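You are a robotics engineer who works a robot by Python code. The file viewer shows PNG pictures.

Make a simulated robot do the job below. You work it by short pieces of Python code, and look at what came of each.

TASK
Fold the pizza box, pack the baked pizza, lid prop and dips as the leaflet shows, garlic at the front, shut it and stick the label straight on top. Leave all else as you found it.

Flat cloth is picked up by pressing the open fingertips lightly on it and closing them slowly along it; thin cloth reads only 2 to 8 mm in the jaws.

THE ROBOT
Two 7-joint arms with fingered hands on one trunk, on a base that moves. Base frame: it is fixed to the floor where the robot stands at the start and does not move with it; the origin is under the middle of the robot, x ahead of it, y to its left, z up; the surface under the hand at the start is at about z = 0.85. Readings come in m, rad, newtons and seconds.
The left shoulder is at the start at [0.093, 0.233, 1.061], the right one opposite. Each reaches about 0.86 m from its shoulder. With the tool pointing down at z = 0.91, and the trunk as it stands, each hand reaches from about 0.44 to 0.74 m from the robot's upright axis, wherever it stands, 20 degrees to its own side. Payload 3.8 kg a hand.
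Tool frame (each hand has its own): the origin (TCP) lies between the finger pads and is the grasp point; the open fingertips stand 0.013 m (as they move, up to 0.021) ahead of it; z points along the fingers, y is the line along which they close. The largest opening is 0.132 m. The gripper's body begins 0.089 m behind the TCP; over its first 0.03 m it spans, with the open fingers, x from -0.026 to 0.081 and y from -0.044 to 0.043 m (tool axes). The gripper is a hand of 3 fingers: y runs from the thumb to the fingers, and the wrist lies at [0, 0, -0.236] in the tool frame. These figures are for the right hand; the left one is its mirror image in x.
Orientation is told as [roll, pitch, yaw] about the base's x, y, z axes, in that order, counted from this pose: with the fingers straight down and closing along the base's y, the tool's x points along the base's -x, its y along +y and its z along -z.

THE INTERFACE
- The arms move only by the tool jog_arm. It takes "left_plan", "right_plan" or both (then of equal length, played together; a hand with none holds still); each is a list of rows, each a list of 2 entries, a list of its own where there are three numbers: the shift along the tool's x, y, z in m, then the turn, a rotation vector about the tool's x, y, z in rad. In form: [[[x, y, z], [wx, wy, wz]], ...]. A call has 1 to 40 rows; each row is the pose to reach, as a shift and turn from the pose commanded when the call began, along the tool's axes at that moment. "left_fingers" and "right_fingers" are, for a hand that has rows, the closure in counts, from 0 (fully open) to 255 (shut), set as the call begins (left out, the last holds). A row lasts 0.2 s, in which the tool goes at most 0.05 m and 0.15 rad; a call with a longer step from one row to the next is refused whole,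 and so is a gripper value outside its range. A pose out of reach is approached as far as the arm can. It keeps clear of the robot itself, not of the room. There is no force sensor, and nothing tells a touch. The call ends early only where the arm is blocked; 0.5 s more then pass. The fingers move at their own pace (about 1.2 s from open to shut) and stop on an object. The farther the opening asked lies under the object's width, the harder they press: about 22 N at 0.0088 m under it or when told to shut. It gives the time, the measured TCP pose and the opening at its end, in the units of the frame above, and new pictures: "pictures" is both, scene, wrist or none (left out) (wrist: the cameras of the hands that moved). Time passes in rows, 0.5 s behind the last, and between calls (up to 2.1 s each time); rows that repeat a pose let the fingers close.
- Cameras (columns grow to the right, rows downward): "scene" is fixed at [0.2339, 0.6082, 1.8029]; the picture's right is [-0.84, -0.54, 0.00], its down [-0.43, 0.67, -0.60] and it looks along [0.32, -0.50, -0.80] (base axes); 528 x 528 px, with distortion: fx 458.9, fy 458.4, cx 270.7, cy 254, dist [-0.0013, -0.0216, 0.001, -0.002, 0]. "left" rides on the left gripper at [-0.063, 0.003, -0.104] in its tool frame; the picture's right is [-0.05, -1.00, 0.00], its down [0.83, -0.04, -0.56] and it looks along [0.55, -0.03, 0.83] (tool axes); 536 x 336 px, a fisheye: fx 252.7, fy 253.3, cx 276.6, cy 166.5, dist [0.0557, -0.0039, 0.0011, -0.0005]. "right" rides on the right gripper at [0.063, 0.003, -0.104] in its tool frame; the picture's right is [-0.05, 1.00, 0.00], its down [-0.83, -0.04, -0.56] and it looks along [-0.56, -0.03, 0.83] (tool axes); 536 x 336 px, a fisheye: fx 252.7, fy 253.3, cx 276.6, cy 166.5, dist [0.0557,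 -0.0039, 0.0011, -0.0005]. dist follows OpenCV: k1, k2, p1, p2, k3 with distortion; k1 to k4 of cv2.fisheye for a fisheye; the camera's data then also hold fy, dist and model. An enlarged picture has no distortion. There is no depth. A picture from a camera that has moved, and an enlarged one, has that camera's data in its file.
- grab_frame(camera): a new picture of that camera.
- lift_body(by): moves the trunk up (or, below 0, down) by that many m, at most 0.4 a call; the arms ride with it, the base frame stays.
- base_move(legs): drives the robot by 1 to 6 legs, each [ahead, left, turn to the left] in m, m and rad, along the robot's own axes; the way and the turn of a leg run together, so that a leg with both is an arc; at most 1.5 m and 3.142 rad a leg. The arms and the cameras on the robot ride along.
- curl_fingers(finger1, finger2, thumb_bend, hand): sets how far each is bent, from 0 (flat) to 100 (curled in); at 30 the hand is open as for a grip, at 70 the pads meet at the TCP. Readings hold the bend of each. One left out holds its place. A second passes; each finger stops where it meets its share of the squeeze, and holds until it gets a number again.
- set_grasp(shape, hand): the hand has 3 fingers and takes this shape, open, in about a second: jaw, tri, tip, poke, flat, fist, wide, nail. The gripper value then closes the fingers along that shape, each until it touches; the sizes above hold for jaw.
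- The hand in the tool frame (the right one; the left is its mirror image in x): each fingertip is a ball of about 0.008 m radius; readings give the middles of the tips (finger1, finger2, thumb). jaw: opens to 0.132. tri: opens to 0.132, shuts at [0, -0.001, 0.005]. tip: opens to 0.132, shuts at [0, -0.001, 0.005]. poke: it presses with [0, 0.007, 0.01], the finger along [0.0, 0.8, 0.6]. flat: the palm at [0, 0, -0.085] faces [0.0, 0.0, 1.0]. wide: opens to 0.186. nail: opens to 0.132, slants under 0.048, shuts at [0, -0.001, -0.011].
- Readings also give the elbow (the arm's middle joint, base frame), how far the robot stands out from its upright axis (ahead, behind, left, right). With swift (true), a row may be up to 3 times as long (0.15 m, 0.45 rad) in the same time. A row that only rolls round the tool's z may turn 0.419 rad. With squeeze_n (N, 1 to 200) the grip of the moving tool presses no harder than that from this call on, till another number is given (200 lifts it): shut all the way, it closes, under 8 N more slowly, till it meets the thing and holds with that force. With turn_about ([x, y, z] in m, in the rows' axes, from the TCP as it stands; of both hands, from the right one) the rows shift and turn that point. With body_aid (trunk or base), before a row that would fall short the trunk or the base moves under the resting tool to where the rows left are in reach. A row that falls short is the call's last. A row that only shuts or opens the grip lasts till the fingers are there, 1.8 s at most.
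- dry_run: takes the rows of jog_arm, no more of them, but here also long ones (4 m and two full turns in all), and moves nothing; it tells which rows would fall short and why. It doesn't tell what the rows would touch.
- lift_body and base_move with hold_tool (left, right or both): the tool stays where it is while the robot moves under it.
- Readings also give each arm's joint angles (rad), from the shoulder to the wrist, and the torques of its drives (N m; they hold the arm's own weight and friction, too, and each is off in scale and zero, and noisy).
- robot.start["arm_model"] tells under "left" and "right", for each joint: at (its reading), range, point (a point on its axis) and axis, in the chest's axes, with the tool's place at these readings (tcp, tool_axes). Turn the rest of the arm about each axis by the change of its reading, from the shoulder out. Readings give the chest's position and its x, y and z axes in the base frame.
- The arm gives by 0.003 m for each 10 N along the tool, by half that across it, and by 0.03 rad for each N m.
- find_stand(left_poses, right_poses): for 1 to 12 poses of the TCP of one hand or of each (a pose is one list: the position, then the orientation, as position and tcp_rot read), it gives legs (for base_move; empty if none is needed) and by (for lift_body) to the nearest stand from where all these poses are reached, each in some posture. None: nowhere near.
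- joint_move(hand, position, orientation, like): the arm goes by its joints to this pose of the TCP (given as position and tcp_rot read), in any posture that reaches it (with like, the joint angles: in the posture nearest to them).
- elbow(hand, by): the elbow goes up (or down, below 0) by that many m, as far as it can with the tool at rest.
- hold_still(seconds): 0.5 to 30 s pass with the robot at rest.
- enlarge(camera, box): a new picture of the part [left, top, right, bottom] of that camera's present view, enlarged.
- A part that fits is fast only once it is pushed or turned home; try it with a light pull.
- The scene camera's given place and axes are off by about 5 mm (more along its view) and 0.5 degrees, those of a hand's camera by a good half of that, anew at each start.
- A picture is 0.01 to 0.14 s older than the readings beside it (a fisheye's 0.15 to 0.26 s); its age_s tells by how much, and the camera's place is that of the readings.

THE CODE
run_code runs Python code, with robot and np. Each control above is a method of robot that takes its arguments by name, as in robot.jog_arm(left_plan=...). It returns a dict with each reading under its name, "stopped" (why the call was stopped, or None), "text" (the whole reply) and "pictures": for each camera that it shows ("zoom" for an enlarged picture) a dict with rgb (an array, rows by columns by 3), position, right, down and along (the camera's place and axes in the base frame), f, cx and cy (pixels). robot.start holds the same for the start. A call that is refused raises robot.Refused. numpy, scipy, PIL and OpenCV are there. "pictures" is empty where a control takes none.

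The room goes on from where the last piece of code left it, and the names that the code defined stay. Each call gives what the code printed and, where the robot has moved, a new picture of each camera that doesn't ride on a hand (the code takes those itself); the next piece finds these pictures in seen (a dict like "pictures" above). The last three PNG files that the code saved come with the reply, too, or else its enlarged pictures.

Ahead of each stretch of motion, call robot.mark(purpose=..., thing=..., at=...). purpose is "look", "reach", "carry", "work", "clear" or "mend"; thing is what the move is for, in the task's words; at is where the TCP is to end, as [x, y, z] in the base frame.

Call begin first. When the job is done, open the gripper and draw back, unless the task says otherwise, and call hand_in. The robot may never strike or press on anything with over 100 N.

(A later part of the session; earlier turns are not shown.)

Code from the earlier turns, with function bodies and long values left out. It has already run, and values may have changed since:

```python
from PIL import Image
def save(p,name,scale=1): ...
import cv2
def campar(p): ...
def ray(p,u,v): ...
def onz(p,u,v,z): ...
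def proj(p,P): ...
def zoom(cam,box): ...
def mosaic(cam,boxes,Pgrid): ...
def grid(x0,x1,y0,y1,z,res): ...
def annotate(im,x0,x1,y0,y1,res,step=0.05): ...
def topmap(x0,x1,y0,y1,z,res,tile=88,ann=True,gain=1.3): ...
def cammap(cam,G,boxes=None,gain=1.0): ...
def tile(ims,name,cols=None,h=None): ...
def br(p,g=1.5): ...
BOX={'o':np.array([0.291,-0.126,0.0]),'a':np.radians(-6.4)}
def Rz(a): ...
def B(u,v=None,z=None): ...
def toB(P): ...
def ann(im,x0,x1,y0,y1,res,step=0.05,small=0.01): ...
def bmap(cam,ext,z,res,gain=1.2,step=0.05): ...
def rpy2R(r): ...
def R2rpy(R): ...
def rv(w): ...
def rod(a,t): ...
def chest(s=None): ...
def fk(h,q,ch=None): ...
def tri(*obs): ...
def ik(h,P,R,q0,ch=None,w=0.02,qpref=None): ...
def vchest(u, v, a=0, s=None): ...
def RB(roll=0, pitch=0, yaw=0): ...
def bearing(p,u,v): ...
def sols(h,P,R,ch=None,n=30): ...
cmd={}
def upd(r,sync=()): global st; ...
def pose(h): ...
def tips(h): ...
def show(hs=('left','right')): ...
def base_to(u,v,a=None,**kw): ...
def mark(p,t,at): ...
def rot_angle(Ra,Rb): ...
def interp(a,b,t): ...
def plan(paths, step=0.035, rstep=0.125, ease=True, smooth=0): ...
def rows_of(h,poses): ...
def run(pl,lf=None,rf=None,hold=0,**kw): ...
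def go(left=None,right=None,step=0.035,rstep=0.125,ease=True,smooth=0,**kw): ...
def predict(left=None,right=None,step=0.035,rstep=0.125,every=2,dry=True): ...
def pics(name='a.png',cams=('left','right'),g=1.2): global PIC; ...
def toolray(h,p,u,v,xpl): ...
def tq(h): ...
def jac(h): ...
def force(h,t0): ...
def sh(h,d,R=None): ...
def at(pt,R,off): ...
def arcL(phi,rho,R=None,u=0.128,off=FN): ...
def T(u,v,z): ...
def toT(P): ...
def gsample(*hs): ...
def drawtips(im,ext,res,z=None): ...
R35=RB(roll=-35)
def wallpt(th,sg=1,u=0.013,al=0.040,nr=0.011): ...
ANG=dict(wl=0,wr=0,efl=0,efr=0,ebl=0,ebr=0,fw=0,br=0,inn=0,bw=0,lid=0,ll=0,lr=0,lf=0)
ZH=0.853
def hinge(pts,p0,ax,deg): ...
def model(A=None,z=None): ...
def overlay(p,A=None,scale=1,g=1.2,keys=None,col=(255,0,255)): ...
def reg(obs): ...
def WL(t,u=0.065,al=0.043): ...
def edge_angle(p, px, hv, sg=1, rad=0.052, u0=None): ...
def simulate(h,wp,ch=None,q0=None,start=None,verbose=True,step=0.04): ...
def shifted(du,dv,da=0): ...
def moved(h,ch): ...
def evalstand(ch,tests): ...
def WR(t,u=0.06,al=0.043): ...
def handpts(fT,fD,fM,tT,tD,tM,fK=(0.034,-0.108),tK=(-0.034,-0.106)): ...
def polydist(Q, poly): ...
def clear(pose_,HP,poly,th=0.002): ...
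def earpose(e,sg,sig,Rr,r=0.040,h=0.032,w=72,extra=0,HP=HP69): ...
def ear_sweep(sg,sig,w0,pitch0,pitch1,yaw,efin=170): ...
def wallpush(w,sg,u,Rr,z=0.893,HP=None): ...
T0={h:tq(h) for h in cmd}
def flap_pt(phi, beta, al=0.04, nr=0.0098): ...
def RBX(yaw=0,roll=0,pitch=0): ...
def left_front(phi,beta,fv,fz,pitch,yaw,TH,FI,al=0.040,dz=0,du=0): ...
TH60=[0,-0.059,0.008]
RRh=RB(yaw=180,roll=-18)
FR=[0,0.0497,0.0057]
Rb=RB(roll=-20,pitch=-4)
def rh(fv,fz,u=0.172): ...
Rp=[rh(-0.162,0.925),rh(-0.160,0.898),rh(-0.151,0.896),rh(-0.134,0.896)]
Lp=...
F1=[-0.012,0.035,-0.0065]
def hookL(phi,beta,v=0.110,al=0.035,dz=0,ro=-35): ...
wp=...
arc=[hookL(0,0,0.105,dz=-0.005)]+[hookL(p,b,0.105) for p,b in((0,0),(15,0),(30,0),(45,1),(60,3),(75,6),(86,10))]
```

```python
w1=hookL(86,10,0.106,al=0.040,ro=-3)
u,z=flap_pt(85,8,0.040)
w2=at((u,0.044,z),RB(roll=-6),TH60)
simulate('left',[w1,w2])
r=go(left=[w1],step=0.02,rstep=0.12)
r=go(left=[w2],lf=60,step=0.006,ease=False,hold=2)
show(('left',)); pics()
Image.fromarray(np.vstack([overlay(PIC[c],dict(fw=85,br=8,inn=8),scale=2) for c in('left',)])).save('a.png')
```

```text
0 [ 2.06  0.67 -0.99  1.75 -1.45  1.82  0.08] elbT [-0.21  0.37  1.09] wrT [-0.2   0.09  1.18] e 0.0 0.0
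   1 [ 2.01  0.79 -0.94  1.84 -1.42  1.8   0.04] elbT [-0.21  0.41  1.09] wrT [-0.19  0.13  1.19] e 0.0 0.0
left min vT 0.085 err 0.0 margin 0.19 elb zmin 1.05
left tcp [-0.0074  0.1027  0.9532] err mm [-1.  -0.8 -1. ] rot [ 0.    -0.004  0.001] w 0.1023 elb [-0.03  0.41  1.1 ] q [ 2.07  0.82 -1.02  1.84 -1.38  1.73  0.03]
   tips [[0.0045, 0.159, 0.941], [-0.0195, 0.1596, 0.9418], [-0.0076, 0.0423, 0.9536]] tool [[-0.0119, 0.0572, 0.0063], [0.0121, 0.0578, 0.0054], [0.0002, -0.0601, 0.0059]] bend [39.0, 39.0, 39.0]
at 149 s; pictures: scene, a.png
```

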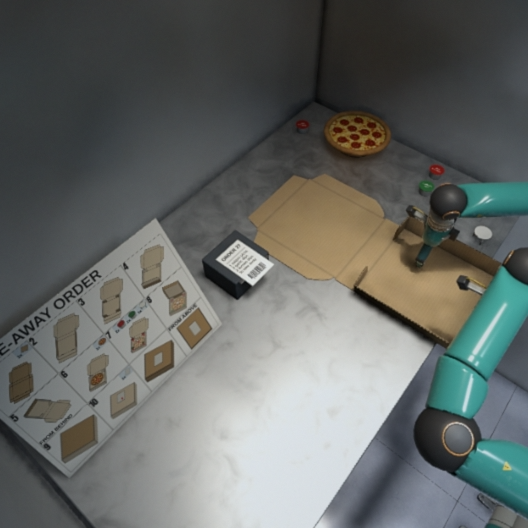

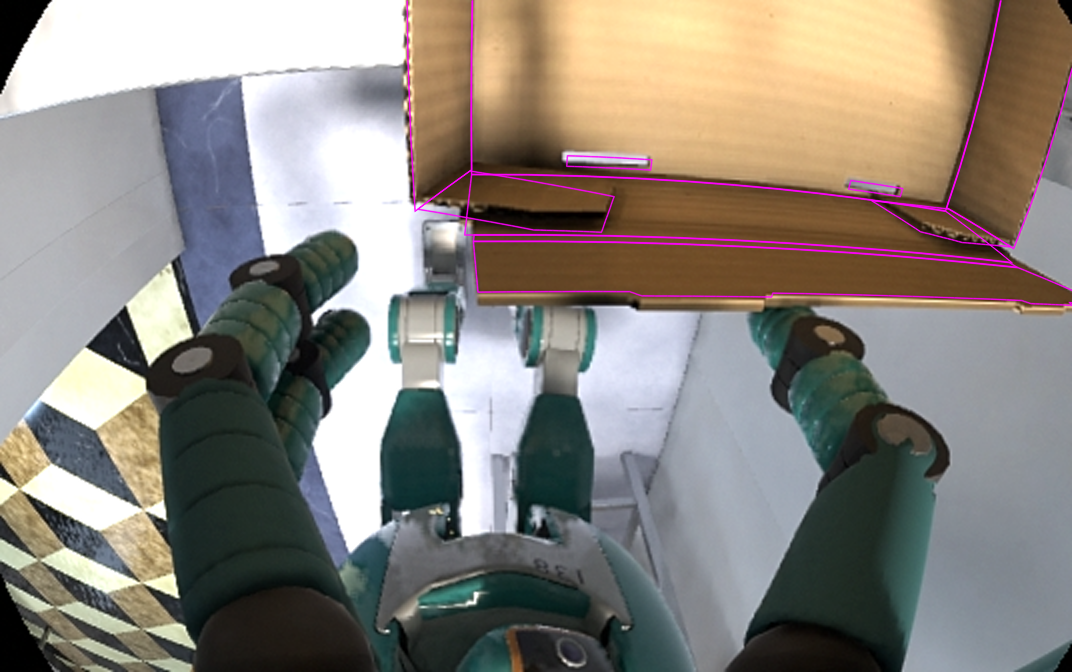

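```python
TH60=[0,-0.060,0.006]; FI60=[0,0.0575,0.006]
SEQ=[(86,10,0.162,0.915,-4,-8),(88,12,0.160,0.893,-6,-14),(89,16,0.145,0.891,-6,-15),(90,24,0.135,0.890,-4,-15),(90,35,0.134,0.890,0,-15),(90,45,0.134,0.889,2,-15),(90,60,0.134,0.887,6,-15),(90,75,0.134,0.885,9,-15),(90,90,0.134,0.885,10,-15)]
wpL=[]
for s in SEQ:
    p,ro,th_,fi_=left_front(*s,TH60,FI60,al=0.040 if s[1]<70 else 0.037); wpL.append(p); print(s[:2],round(ro),th_.round(3),fi_.round(3),'wrist',toB(p[0]-0.236*p[1][:,2]).round(3))
print(robot.dry_run(left_plan=rows_of('left',wpL))['text'][:400])
mark('work','pizza box front wall inner flap',wpL[5][0])
r=go(left=wpL[:6],step=0.009,rstep=0.09)
show(); pics()
Image.fromarray(np.vstack([overlay(PIC[c],dict(fw=90,br=45,inn=45,wl=90),scale=2) for c in('left','right')])).save('a.png')
```

```text
(86, 10) -19 [-0.002  0.052  0.952] [0.017 0.162 0.915] wrist [-0.008  0.189  1.161]
(88, 12) -33 [0.005 0.065 0.952] [0.04  0.16  0.893] wrist [0.002 0.246 1.123]
(89, 16) -34 [0.013 0.051 0.951] [0.05  0.145 0.891] wrist [0.011 0.233 1.12 ]
(90, 24) -30 [0.026 0.037 0.945] [0.06  0.135 0.89 ] wrist [0.029 0.209 1.125]
(90, 35) -22 [0.038 0.029 0.933] [0.068 0.134 0.89 ] wrist [0.053 0.175 1.135]
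(90, 45) -15 [0.044 0.024 0.92 ] [0.074 0.134 0.889] wrist [0.067 0.143 1.137]
(90, 60) -3 [0.045 0.021 0.897] [0.074 0.134 0.887] wrist [0.085 0.093 1.132]
(90, 75) 5 [0.033 0.021 0.88 ] [0.064 0.134 0.885] wrist [0.087 0.057 1.121]
(90, 90) 11 [0.016 0.023 0.868] [0.05  0.134 0.885] wrist [0.074 0.032 1.111]
every row is in reach
left fingertips at the last pose, as now bent (base frame): [[0.185, 0.021, 0.883], [0.163, 0.029, 0.889], [0.131, -0.083, 0.871]]
left tcp [0.0606 0.0846 0.9131] err mm [1.1 2.7 3.4] rot [-0.008  0.001  0.002] w 0.1013 elb [-0.03  0.42  1.06] q [ 1.93  0.8  -1.    1.64 -1.47  1.58 -0.47]
   tips [[0.0874, 0.135, 0.8923], [0.0635, 0.1401, 0.8925], [0.0457, 0.0289, 0.9257]] tool [[-0.0128, 0.0592, 0.0056], [0.0116, 0.0579, 0.0049], [0.0002, -0.0589, 0.0033]] bend [39.0, 39.0, 39.0]
right tcp [ 0.1723 -0.0862  0.882 ] err mm [0.3 0.8 7.4] rot [ 0.018 -0.009 -0.006] w 0.0855 elb [-0.07 -0.19  1.1 ] q [ 2.12  0.72 -1.41  1.07 -1.65  1.76 -0.86]
   tips [[0.1843, -0.136, 0.8926], [0.1597, -0.1362, 0.892], [0.1719, -0.0375, 0.8639]] tool [[0.0124, 0.0507, 0.0044], [-0.0122, 0.0509, 0.0049], [-0.0008, -0.0518, 0.0032]] bend [44.0, 44.0, 44.0]
at 153 s; pictures: scene, a.png
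```

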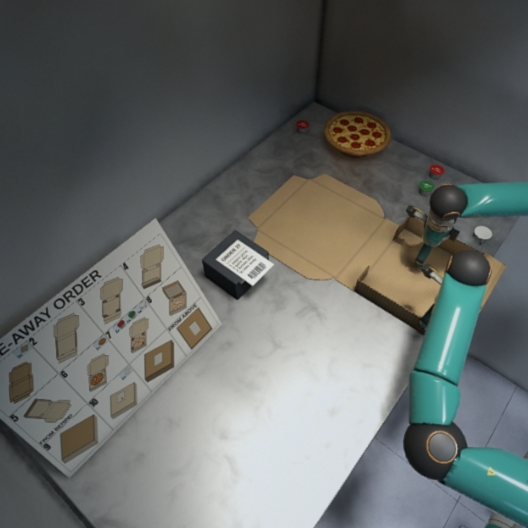

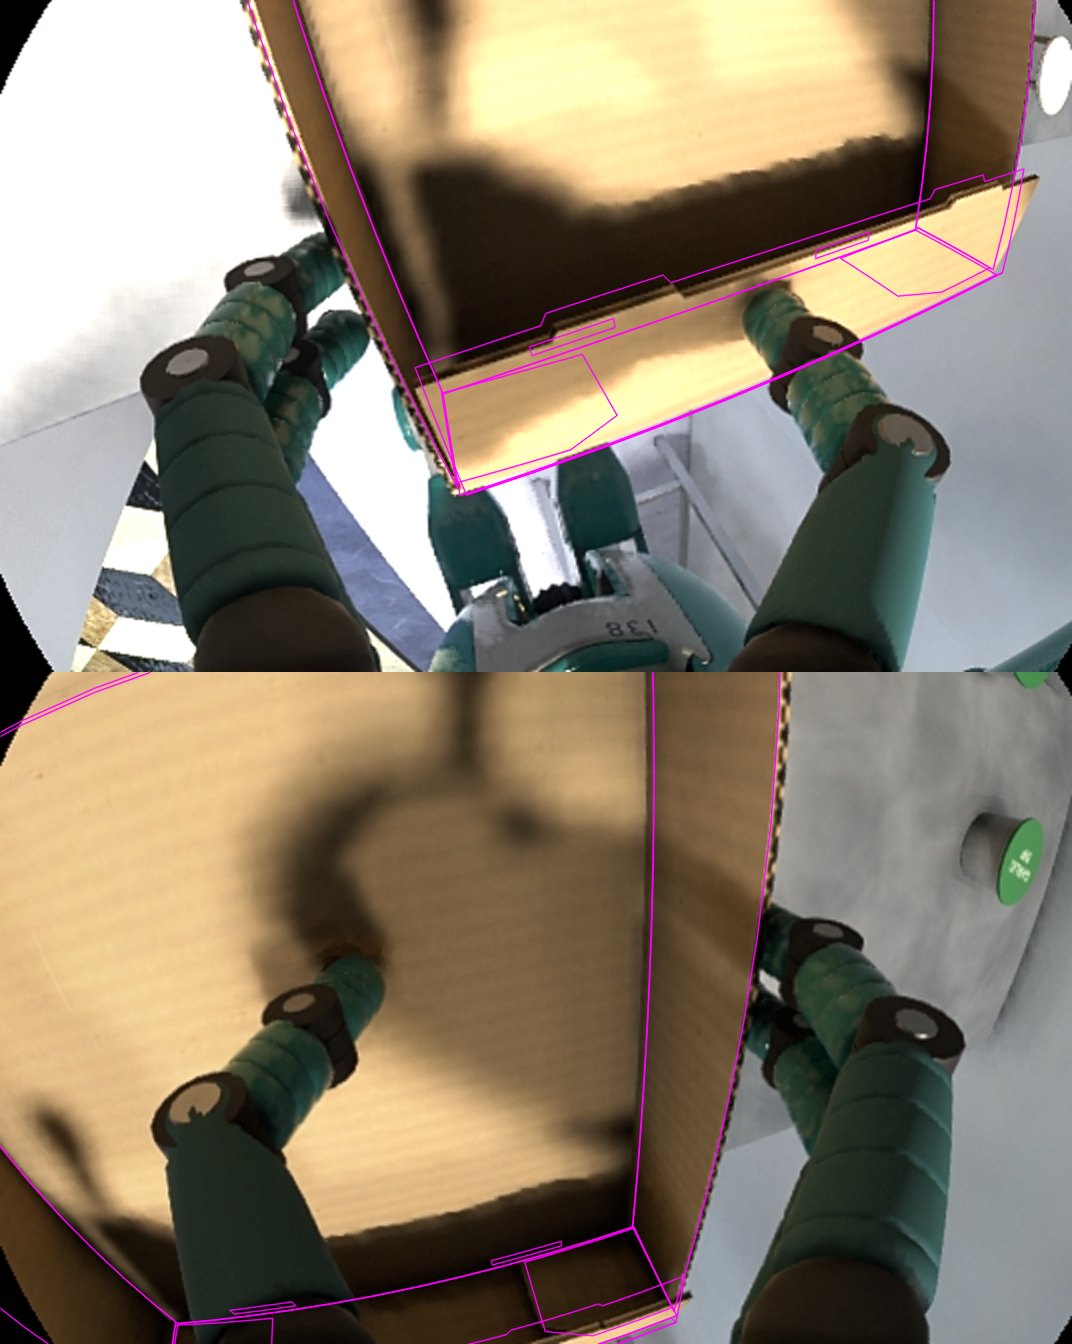

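```python
def LF(s,al,**k): return left_front(*s,TH60,FI60,al=al,**k)[0]
wp=[LF((90,53,0.134,0.888,4,-15),0.035),LF((90,62,0.134,0.887,6,-15),0.034),LF((90,71,0.134,0.886,8,-15),0.034),LF((90,80,0.134,0.885,9,-15),0.035)]
r=go(left=wp,step=0.008,rstep=0.09)
show(); pics()
Image.fromarray(np.vstack([overlay(PIC[c],dict(fw=90,br=78,inn=78,wl=90),scale=2) for c in('left','right')])).save('a.png')
tile([br(PIC['left']),br(zoom('scene',[400,240,528,368]))],'b.png',h=672)
```

```text
left tcp [0.0492 0.0791 0.8919] err mm [4.8 1.  4.9] rot [-0.019 -0.001  0.013] w 0.1015 elb [-0.02  0.33  1.1 ] q [ 2.12  0.58 -1.26  1.33 -1.36  1.79 -0.51]
   tips [[0.0759, 0.1335, 0.8871], [0.0524, 0.1383, 0.892], [0.0326, 0.0219, 0.8854]] tool [[-0.0128, 0.0592, 0.0056], [0.0116, 0.0579, 0.0049], [0.0005, -0.0598, 0.0036]] bend [39.0, 39.0, 40.0]
right tcp [ 0.1718 -0.0861  0.8825] err mm [-0.2  0.9  7.9] rot [ 0.021 -0.008 -0.005] w 0.0849 elb [-0.07 -0.19  1.1 ] q [ 2.12  0.72 -1.41  1.07 -1.65  1.76 -0.87]
   tips [[0.1839, -0.1354, 0.892], [0.1595, -0.1354, 0.8923], [0.1723, -0.0384, 0.8638]] tool [[0.0124, 0.0499, 0.0052], [-0.012, 0.0501, 0.0048], [0.0002, -0.0511, 0.0041]] bend [45.0, 45.0, 44.0]
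at 155 s; pictures: scene, a.png, b.png
```

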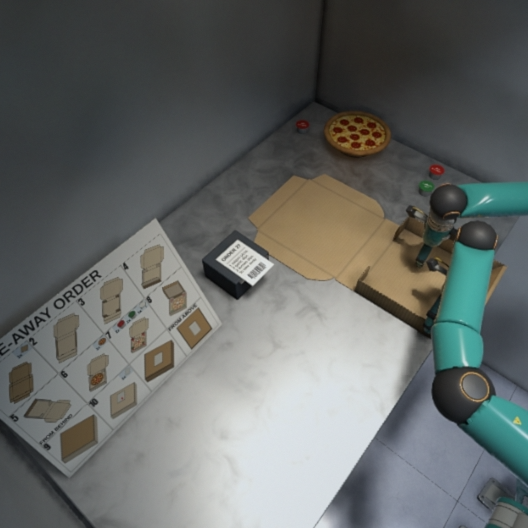

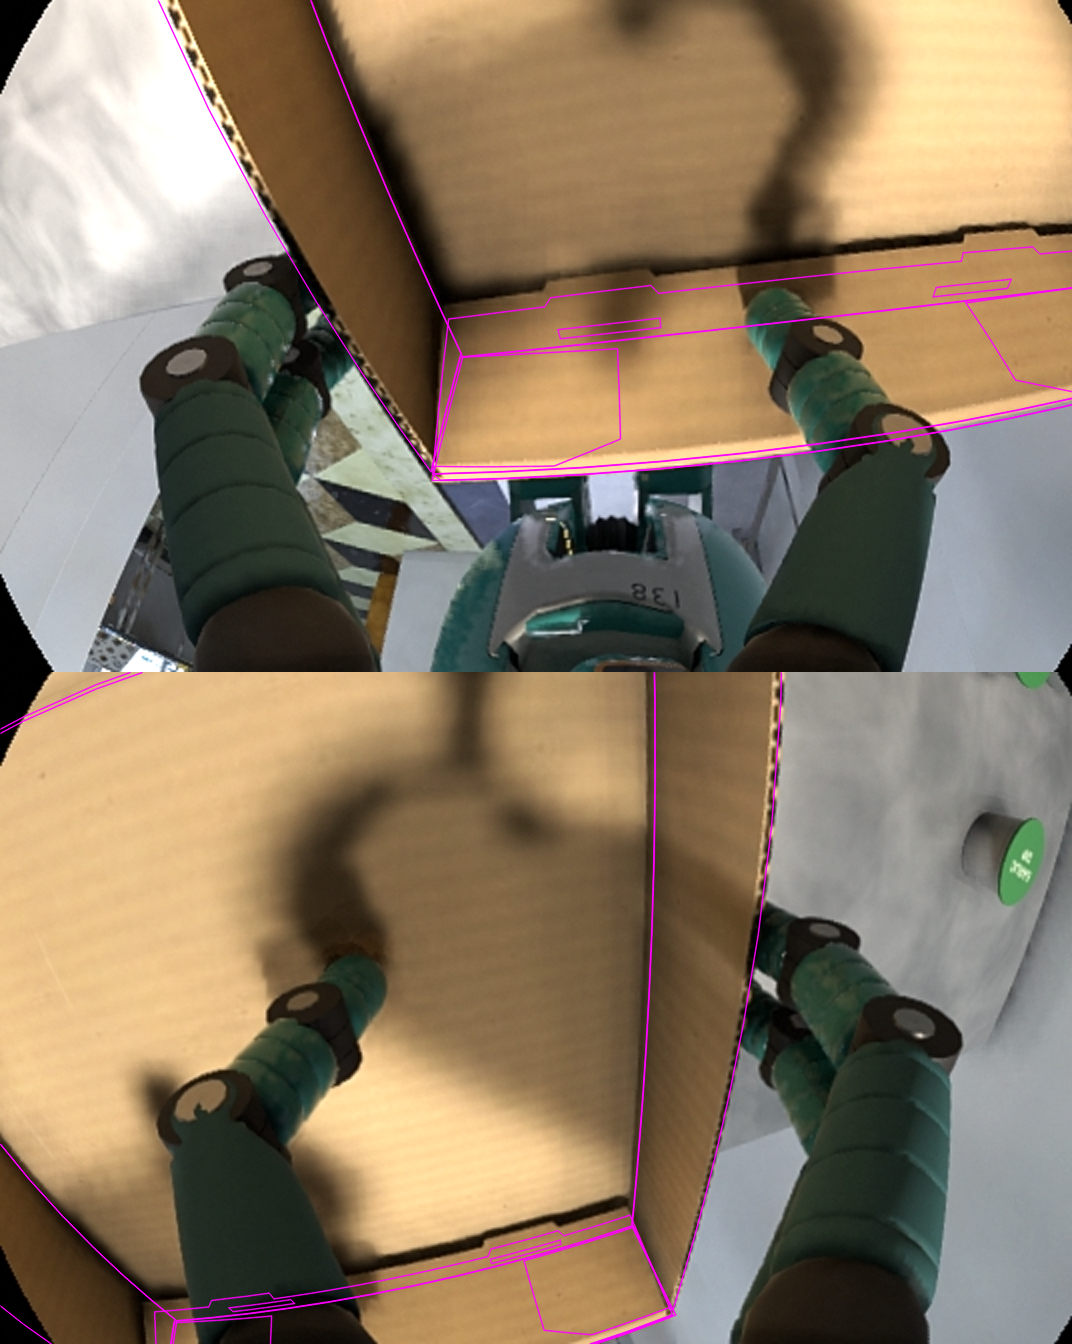

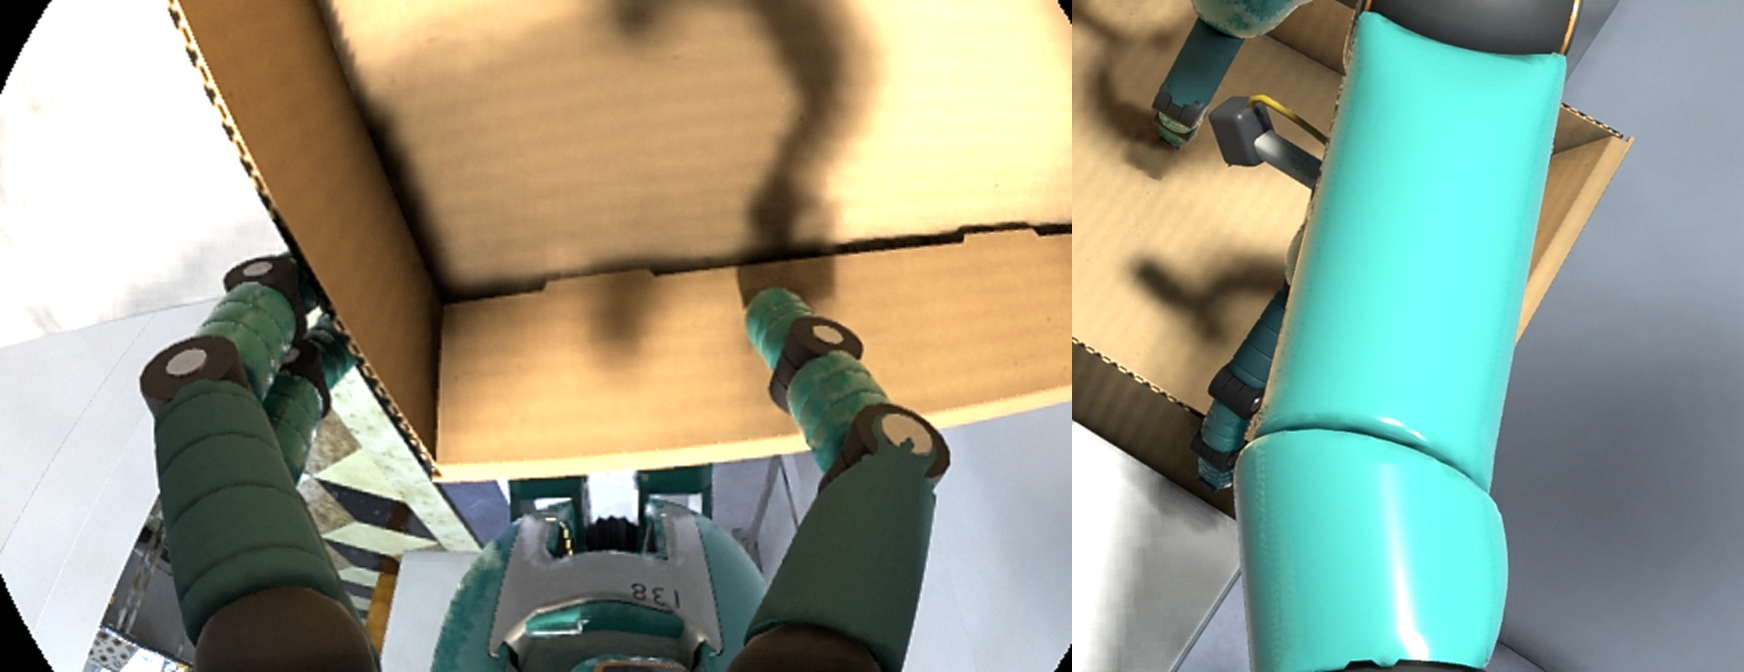

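```python
wp=[LF((90,85,0.134,0.885,10,-15),0.039),LF((90,90,0.134,0.885,10,-15),0.041,du=-0.002)]
r=go(left=wp,step=0.005,rstep=0.09,ease=False)
show(); print(tq('left')); pics()
tile([br(PIC['left']),br(PIC['right'])],'a.png',1,h=672)
```

```text
left tcp [0.0411 0.0774 0.886 ] err mm [ 8.7 -1.2  5.3] rot [-0.03  -0.009  0.041] w 0.1011 elb [-0.02  0.31  1.11] q [ 2.2   0.53 -1.4   1.28 -1.28  1.79 -0.49]
   tips [[0.0666, 0.1311, 0.8876], [0.0439, 0.1363, 0.8924], [0.0256, 0.0216, 0.8732]] tool [[-0.0122, 0.058, 0.0047], [0.0116, 0.0579, 0.0049], [-0.0001, -0.0592, 0.004]] bend [40.0, 39.0, 39.0]
right tcp [ 0.1702 -0.0847  0.8822] err mm [-1.8  2.2  7.6] rot [0.021 0.    0.005] w 0.0854 elb [-0.07 -0.19  1.1 ] q [ 2.12  0.72 -1.41  1.07 -1.64  1.77 -0.87]
   tips [[0.1829, -0.1359, 0.8913], [0.1577, -0.1346, 0.8916], [0.1695, -0.0361, 0.8625]] tool [[0.0124, 0.0517, 0.0061], [-0.0128, 0.0504, 0.0054], [-0.0004, -0.0523, 0.0048]] bend [44.0, 44.0, 44.0]
[11.28 -1.53  4.41  4.86  2.81  0.83 -0.68]
at 156 s; pictures: scene, a.png
```

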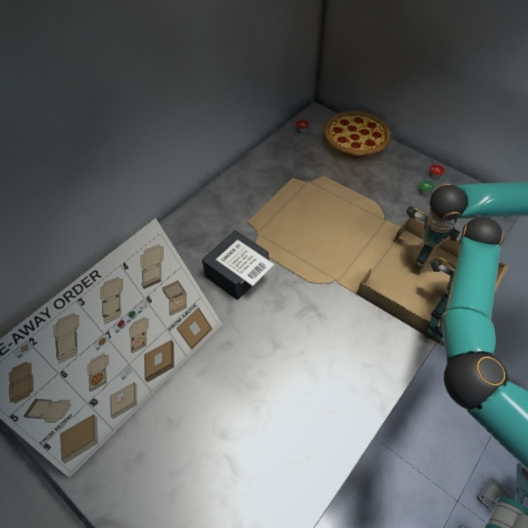

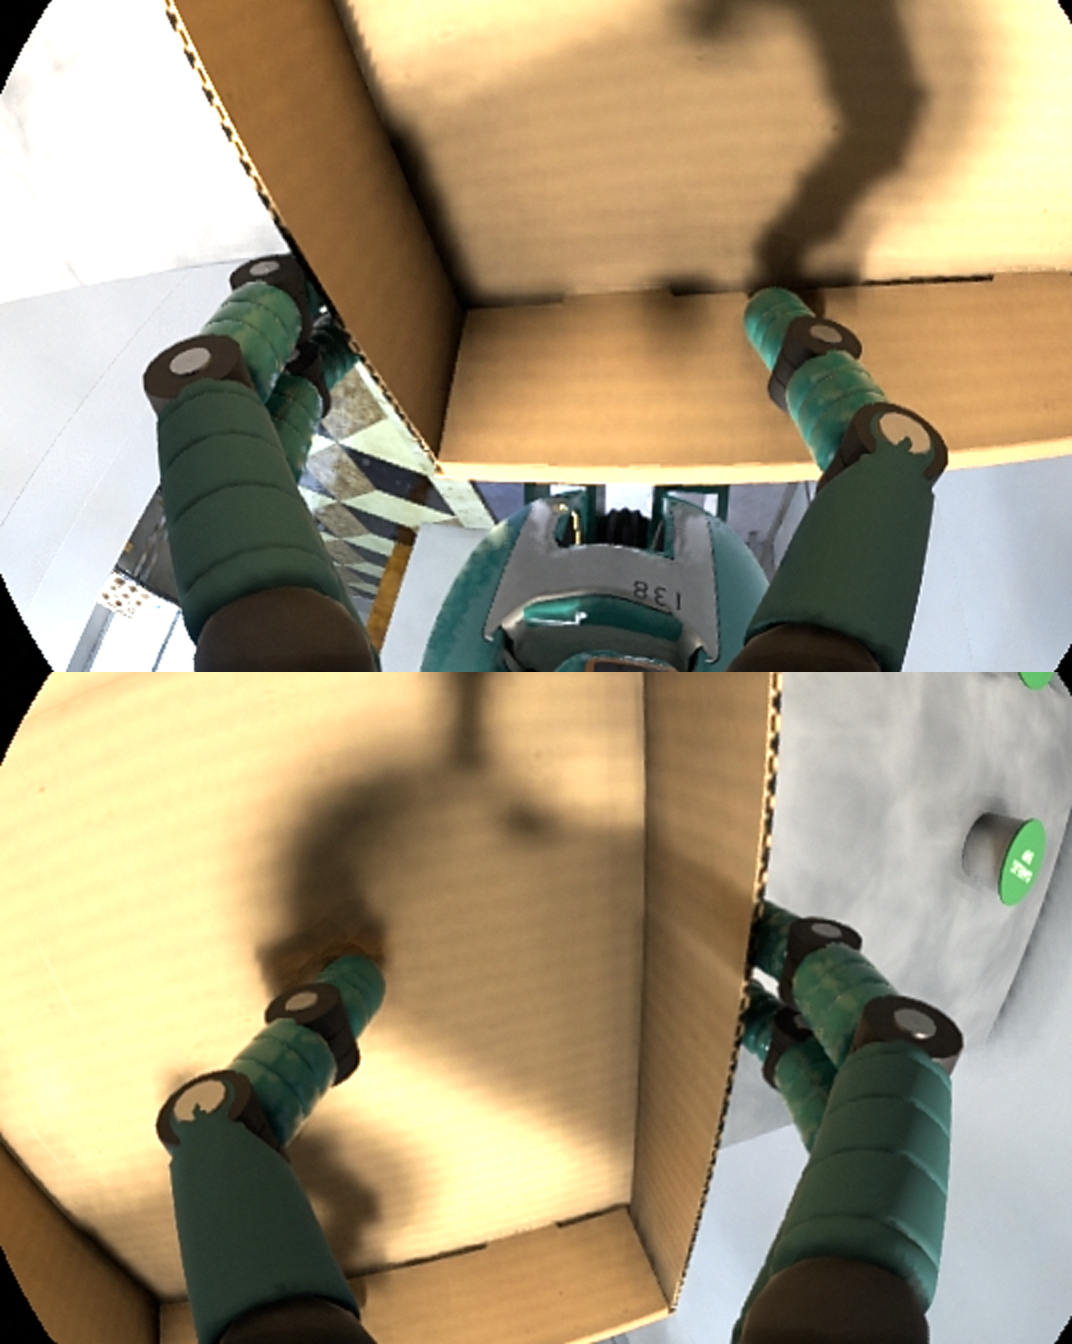

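```python
import inspect
show()
print(BOX, ANG)
```

```text
left tcp [0.0411 0.0774 0.886 ] err mm [ 8.7 -1.2  5.3] rot [-0.03  -0.009  0.041] w 0.1011 elb [-0.02  0.31  1.11] q [ 2.2   0.53 -1.4   1.28 -1.28  1.79 -0.49]
   tips [[0.0666, 0.1311, 0.8876], [0.0439, 0.1363, 0.8924], [0.0256, 0.0216, 0.8732]] tool [[-0.0122, 0.058, 0.0047], [0.0116, 0.0579, 0.0049], [-0.0001, -0.0592, 0.004]] bend [40.0, 39.0, 39.0]
right tcp [ 0.1702 -0.0847  0.8822] err mm [-1.8  2.2  7.6] rot [0.021 0.    0.005] w 0.0854 elb [-0.07 -0.19  1.1 ] q [ 2.12  0.72 -1.41  1.07 -1.64  1.77 -0.87]
   tips [[0.1829, -0.1359, 0.8913], [0.1577, -0.1346, 0.8916], [0.1695, -0.0361, 0.8625]] tool [[0.0124, 0.0517, 0.0061], [-0.0128, 0.0504, 0.0054], [-0.0004, -0.0523, 0.0048]] bend [44.0, 44.0, 44.0]
{'o': array([ 0.11309903, -0.1032644 ,  0.        ]), 'a': np.float64(-0.08468290338381451)} {'wl': 72, 'wr': 91, 'efl': 86, 'efr': 88, 'ebl': 86, 'ebr': 86, 'fw': 0, 'br': 0, 'inn': 0, 'bw': 0, 'lid': 0, 'll': 0, 'lr': 0, 'lf': 0}
at 156 s; pictures: none, as the robot has not moved
```

```python
pics('a.png')
S=robot.grab_frame(camera='scene')['pictures']['scene']
from PIL import Image
Image.fromarray(cv2.resize(br(S,1.2),None,fx=2,fy=2,interpolation=cv2.INTER_CUBIC)).save('b.png')
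c=proj(S,B(0.02,0,0.87)); print(c)
c=np.ravel(c)
Z=zoom('scene',[c[0]-75,c[1]-75,c[0]+75,c[1]+75])
Image.fromarray(cv2.resize(br(Z,1.2),(1000,1000),interpolation=cv2.INTER_CUBIC)).save('c.png')
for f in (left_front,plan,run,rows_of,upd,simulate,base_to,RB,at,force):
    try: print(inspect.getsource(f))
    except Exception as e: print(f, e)
```

```text
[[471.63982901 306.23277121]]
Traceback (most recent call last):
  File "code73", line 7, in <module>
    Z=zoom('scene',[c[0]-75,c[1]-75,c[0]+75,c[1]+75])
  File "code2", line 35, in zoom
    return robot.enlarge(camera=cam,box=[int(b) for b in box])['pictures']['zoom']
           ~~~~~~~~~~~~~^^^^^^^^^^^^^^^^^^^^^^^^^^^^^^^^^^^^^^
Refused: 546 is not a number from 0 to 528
at 156 s; pictures: a.png, b.png
```

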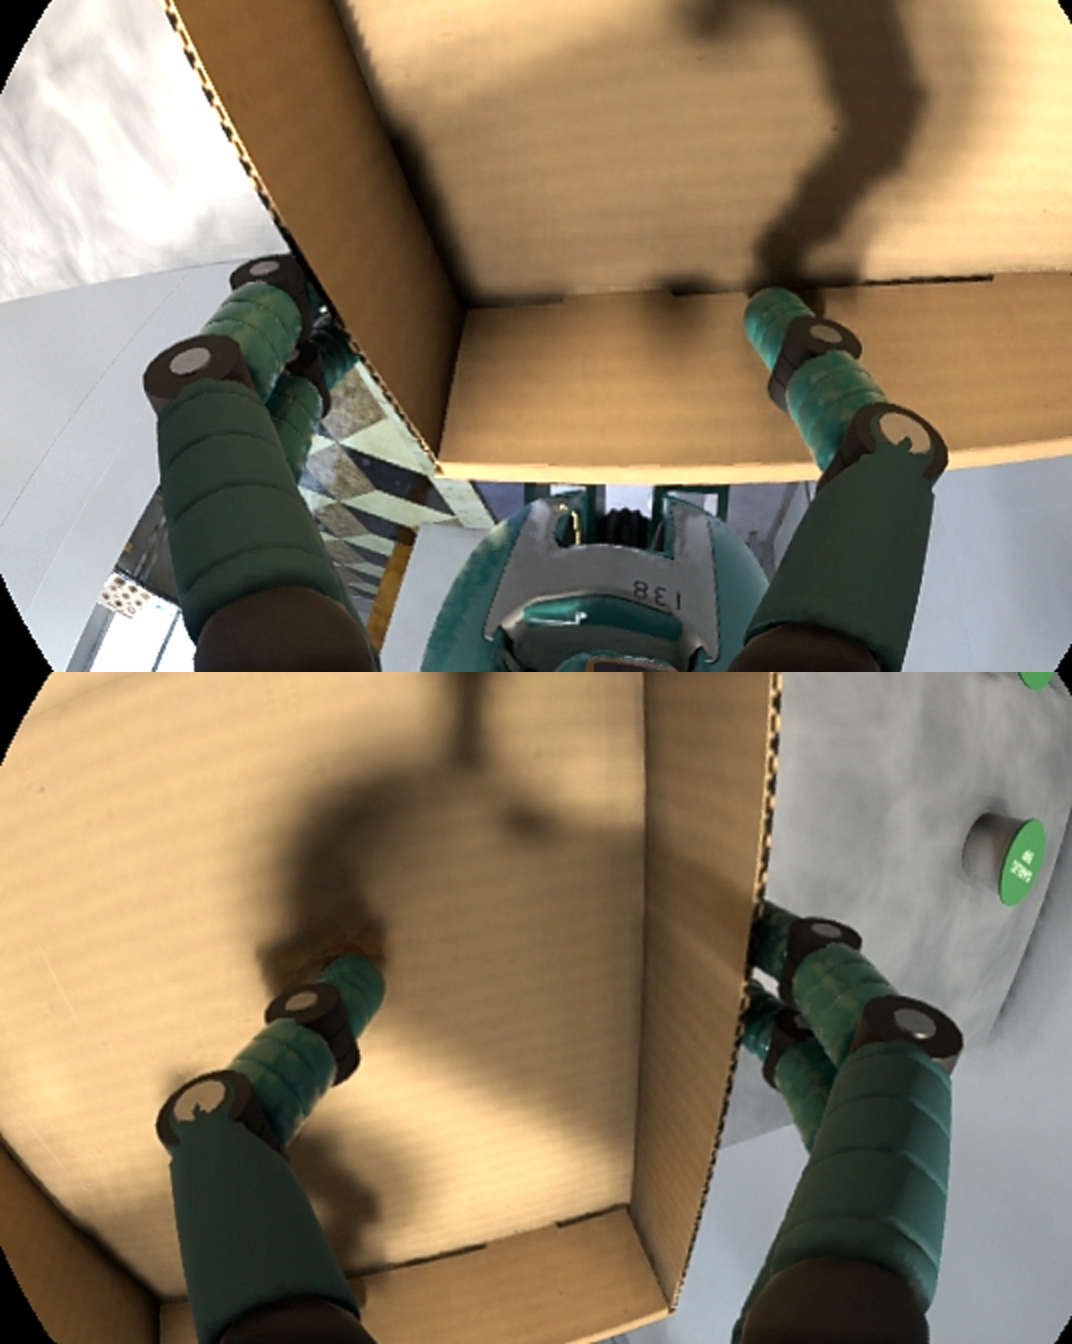

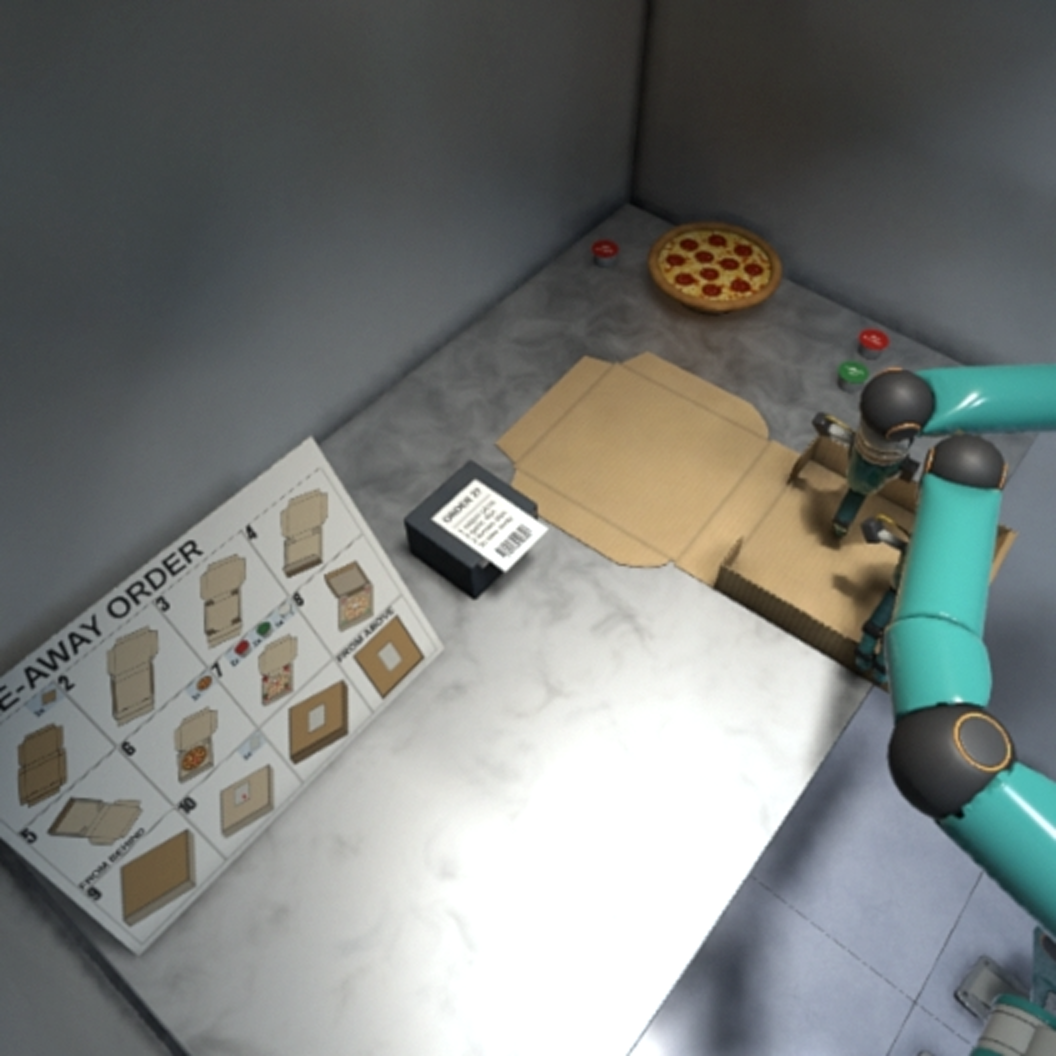

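```python
Z1=zoom('left',[200,110,380,250]); Z2=zoom('right',[160,240,350,336]); Z3=zoom('left',[380,100,536,250])
tile([br(Z1,1.2),br(Z3,1.2)],'a.png',cols=1,h=700)
Image.fromarray(cv2.resize(br(Z2,1.4),None,fx=2,fy=2,interpolation=cv2.INTER_CUBIC)).save('b.png')
print(Z1['rgb'].shape,Z2['rgb'].shape,Z3['rgb'].shape)
```

```text
(536, 536, 3) (536, 536, 3) (536, 536, 3)
at 156 s; pictures: a.png, b.png
```

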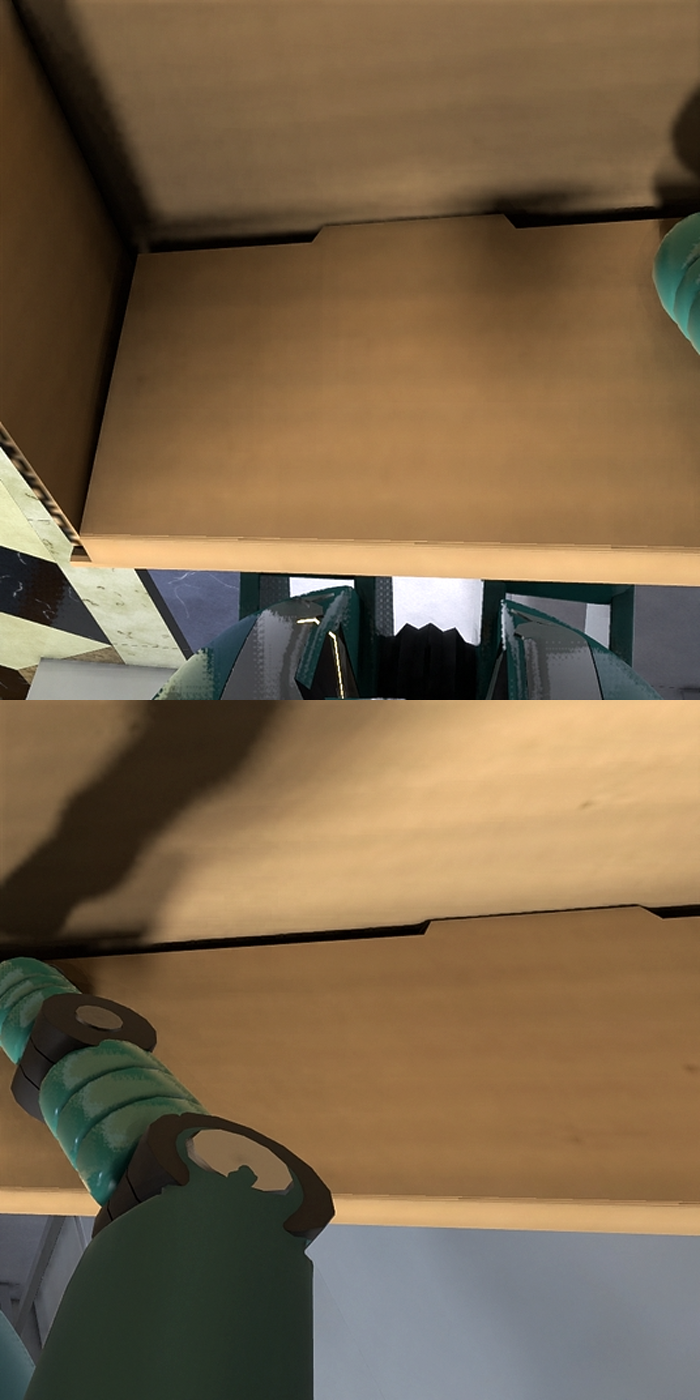

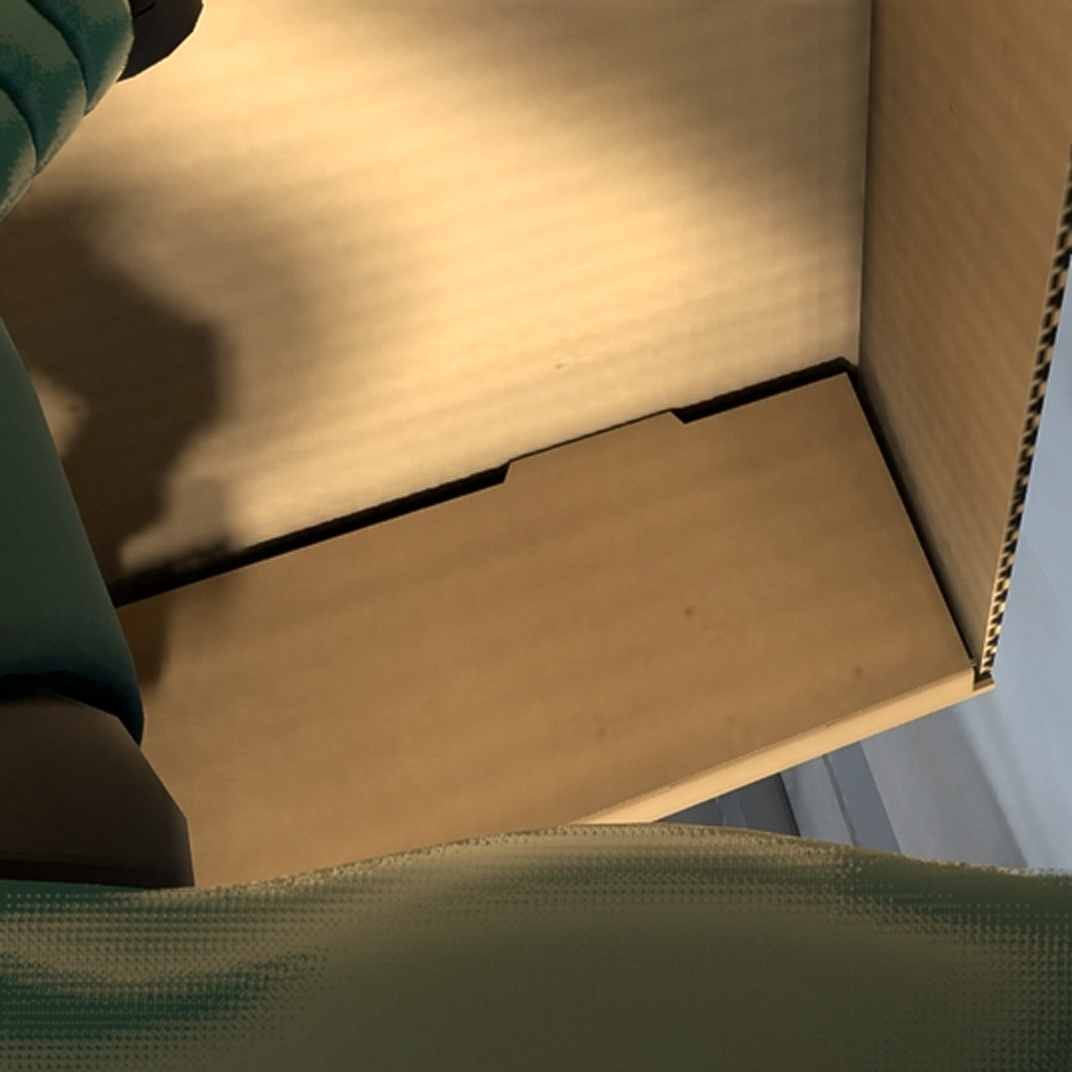

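```python
print(ZH)
k=536/700
def px(x,y,s): return ((x+0.5)*s-0.5,(y+0.5)*s-0.5)
obs=[(Z2,px(510,462,.5),(-.114,-.054)),(Z2,px(672,410,.5),(-.114,-.086)),(Z2,px(503,482,.5),(-.111,-.052)),(Z2,px(684,422,.5),(-.111,-.088)),(Z2,px(847,373,.5),(-.111,-.121)),(Z2,px(972,665,.5),(-.06,-.124)),
 (Z3,px(432,221,k),(-.114,-.054)),(Z3,px(640,206,k),(-.114,-.086)),(Z3,px(424,235,k),(-.111,-.052)),(Z3,px(662,218,k),(-.111,-.088)),
 (Z1,px(321,227,k),(-.114,.086)),(Z1,px(503,213,k),(-.114,.054)),(Z1,px(312,242,k),(-.111,.088)),(Z1,px(515,229,k),(-.111,.052)),(Z1,px(138,254,k),(-.111,.121)),(Z1,px(82,535,k),(-.06,.124))]
def tri2(a,b):
    A=np.zeros((3,3)); c=np.zeros(3)
    for p,uv in (a,b):
        d=np.ravel(ray(p,*uv)); d=d/np.linalg.norm(d); M=np.eye(3)-np.outer(d,d); A+=M; c+=M@np.array(p['position'])
    return np.linalg.solve(A,c)
for i in range(4): print(toB(tri2(obs[i][:2],obs[6+i][:2])).round(4))
for o in obs: print(o[2],toB(onz(o[0],*o[1],0.8535 if o[2][0]==-.114 else 0.8565 if o[2][0]==-.111 else 0.906)).round(4))
```

```text
0.853
[ 0.0223 -0.0554  0.8547]
[ 0.0219 -0.0871  0.8538]
[ 0.021  -0.0535  0.8573]
[ 0.0212 -0.0887  0.8566]
(-0.114, -0.054) [ 0.0206 -0.0553  0.8535]
(-0.114, -0.086) [ 0.0211 -0.0872  0.8535]
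(-0.111, -0.052) [ 0.02   -0.0534  0.8565]
(-0.111, -0.088) [ 0.021  -0.0887  0.8565]
(-0.111, -0.121) [ 0.0203 -0.1226  0.8565]
(-0.06, -0.124) [ 0.0071 -0.1243  0.906 ]
(-0.114, -0.054) [ 0.0211 -0.0566  0.8535]
(-0.114, -0.086) [ 0.0218 -0.0872  0.8535]
(-0.111, -0.052) [ 0.0201 -0.0543  0.8565]
(-0.111, -0.088) [ 0.0211 -0.0887  0.8565]
(-0.114, 0.086) [0.018  0.0835 0.8535]
(-0.114, 0.054) [0.0189 0.0521 0.8535]
(-0.111, 0.088) [0.0172 0.0849 0.8565]
(-0.111, 0.052) [0.0178 0.0502 0.8565]
(-0.111, 0.121) [0.0164 0.1183 0.8565]
(-0.06, 0.124) [8.000e-04 1.184e-01 9.060e-01]
at 156 s; pictures: none, as the robot has not moved
```

```python
print(force('left',T0['left']),force('right',T0['right']))
L1=sh('left',(0,0.001,0.001)); R1=sh('right',(0,0,-0.004))
L2=sh('left',(-0.009,0.001,0.001))
mark('work','inner flap of the front wall, tabs into the slots',L2[0])
r=run({'left':[L1,interp(L1,L2,.33),interp(L1,L2,.67),L2],'right':[R1]*4})
show(); print(force('left',T0['left']),force('right',T0['right']))
Z1=zoom('left',[200,110,380,250]); Z2=zoom('right',[160,240,350,336])
tile([br(Z1,1.2),br(Z2,1.3)],'a.png',h=700)
```

```text
[14.9 -0.9  1. ] [-6.7  2.1 13.1]
left tcp [0.0319 0.0778 0.8869] err mm [ 8.5 -1.7  5.2] rot [-0.031 -0.018  0.051] w 0.1011 elb [-0.02  0.31  1.12] q [ 2.25  0.55 -1.46  1.33 -1.23  1.74 -0.46]
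   tips [[0.0561, 0.1309, 0.8872], [0.034, 0.1367, 0.8933], [0.0167, 0.0213, 0.8744]] tool [[-0.012, 0.0567, 0.0061], [0.0116, 0.0579, 0.0049], [0.0002, -0.0598, 0.0036]] bend [40.0, 39.0, 40.0]
right tcp [ 0.1702 -0.0844  0.8811] err mm [-1.8  2.5 10.5] rot [0.032 0.    0.01 ] w 0.0853 elb [-0.07 -0.2   1.1 ] q [ 2.12  0.73 -1.4   1.08 -1.64  1.76 -0.88]
   tips [[0.1831, -0.1357, 0.8896], [0.1579, -0.1345, 0.89], [0.1694, -0.0342, 0.8629]] tool [[0.0124, 0.0517, 0.0061], [-0.0128, 0.0504, 0.0054], [-0.0002, -0.0533, 0.0035]] bend [44.0, 44.0, 44.0]
[17.3 -3.6  0.2] [-8.2  3.7 18.1]
at 158 s; pictures: scene, a.png
```

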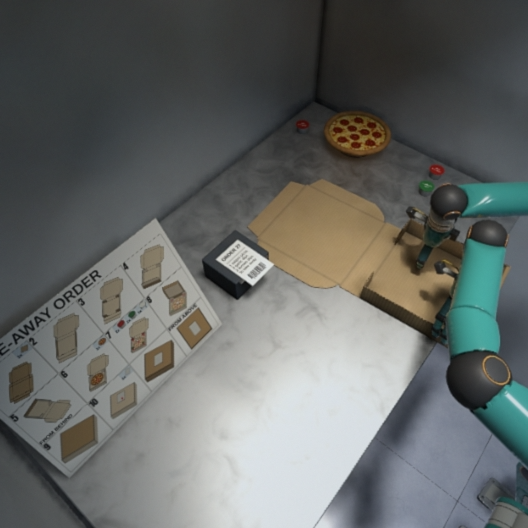

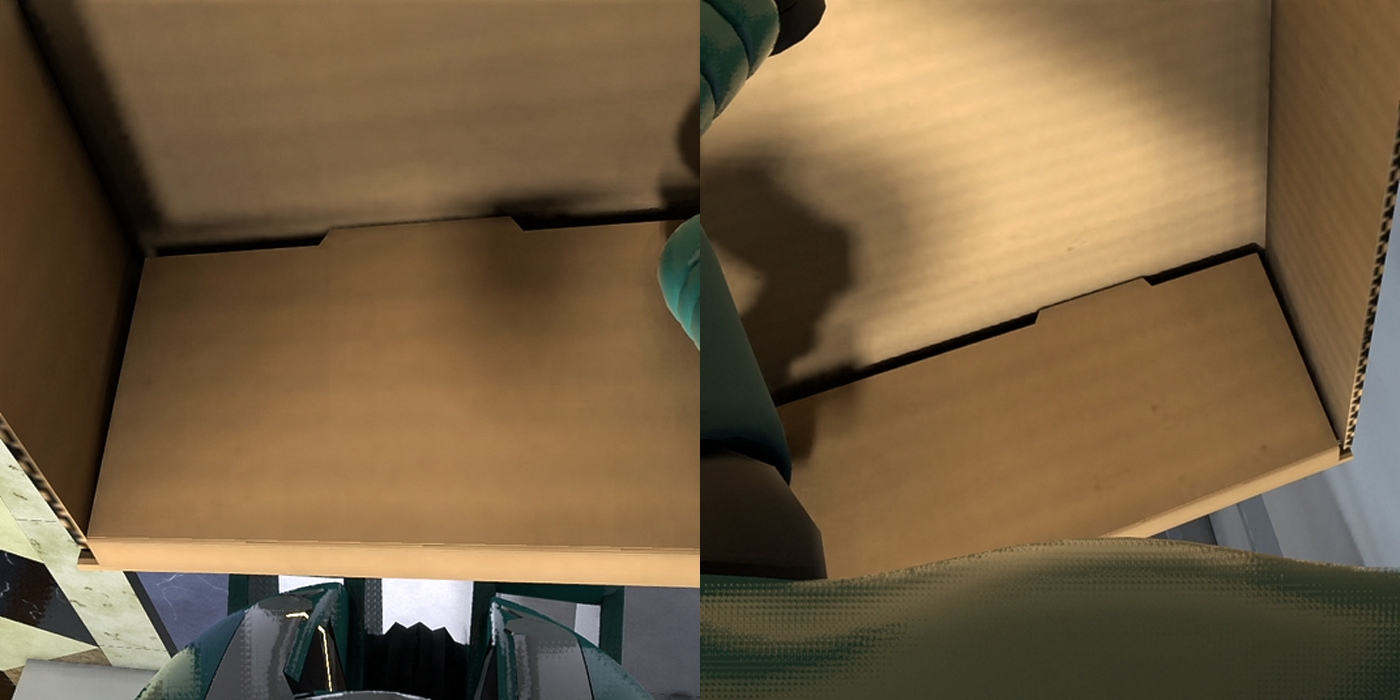

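```python
S=robot.grab_frame(camera='scene')['pictures']['scene']
ext=(-0.06,0.66,-0.2,0.2)
im=bmap('scene',ext,0.853,0.0006)
Image.fromarray(im).save('a.png'); print(im.shape)
pics('b.png')
```

```text
(1200, 667, 3)
at 158 s; pictures: a.png, b.png
```

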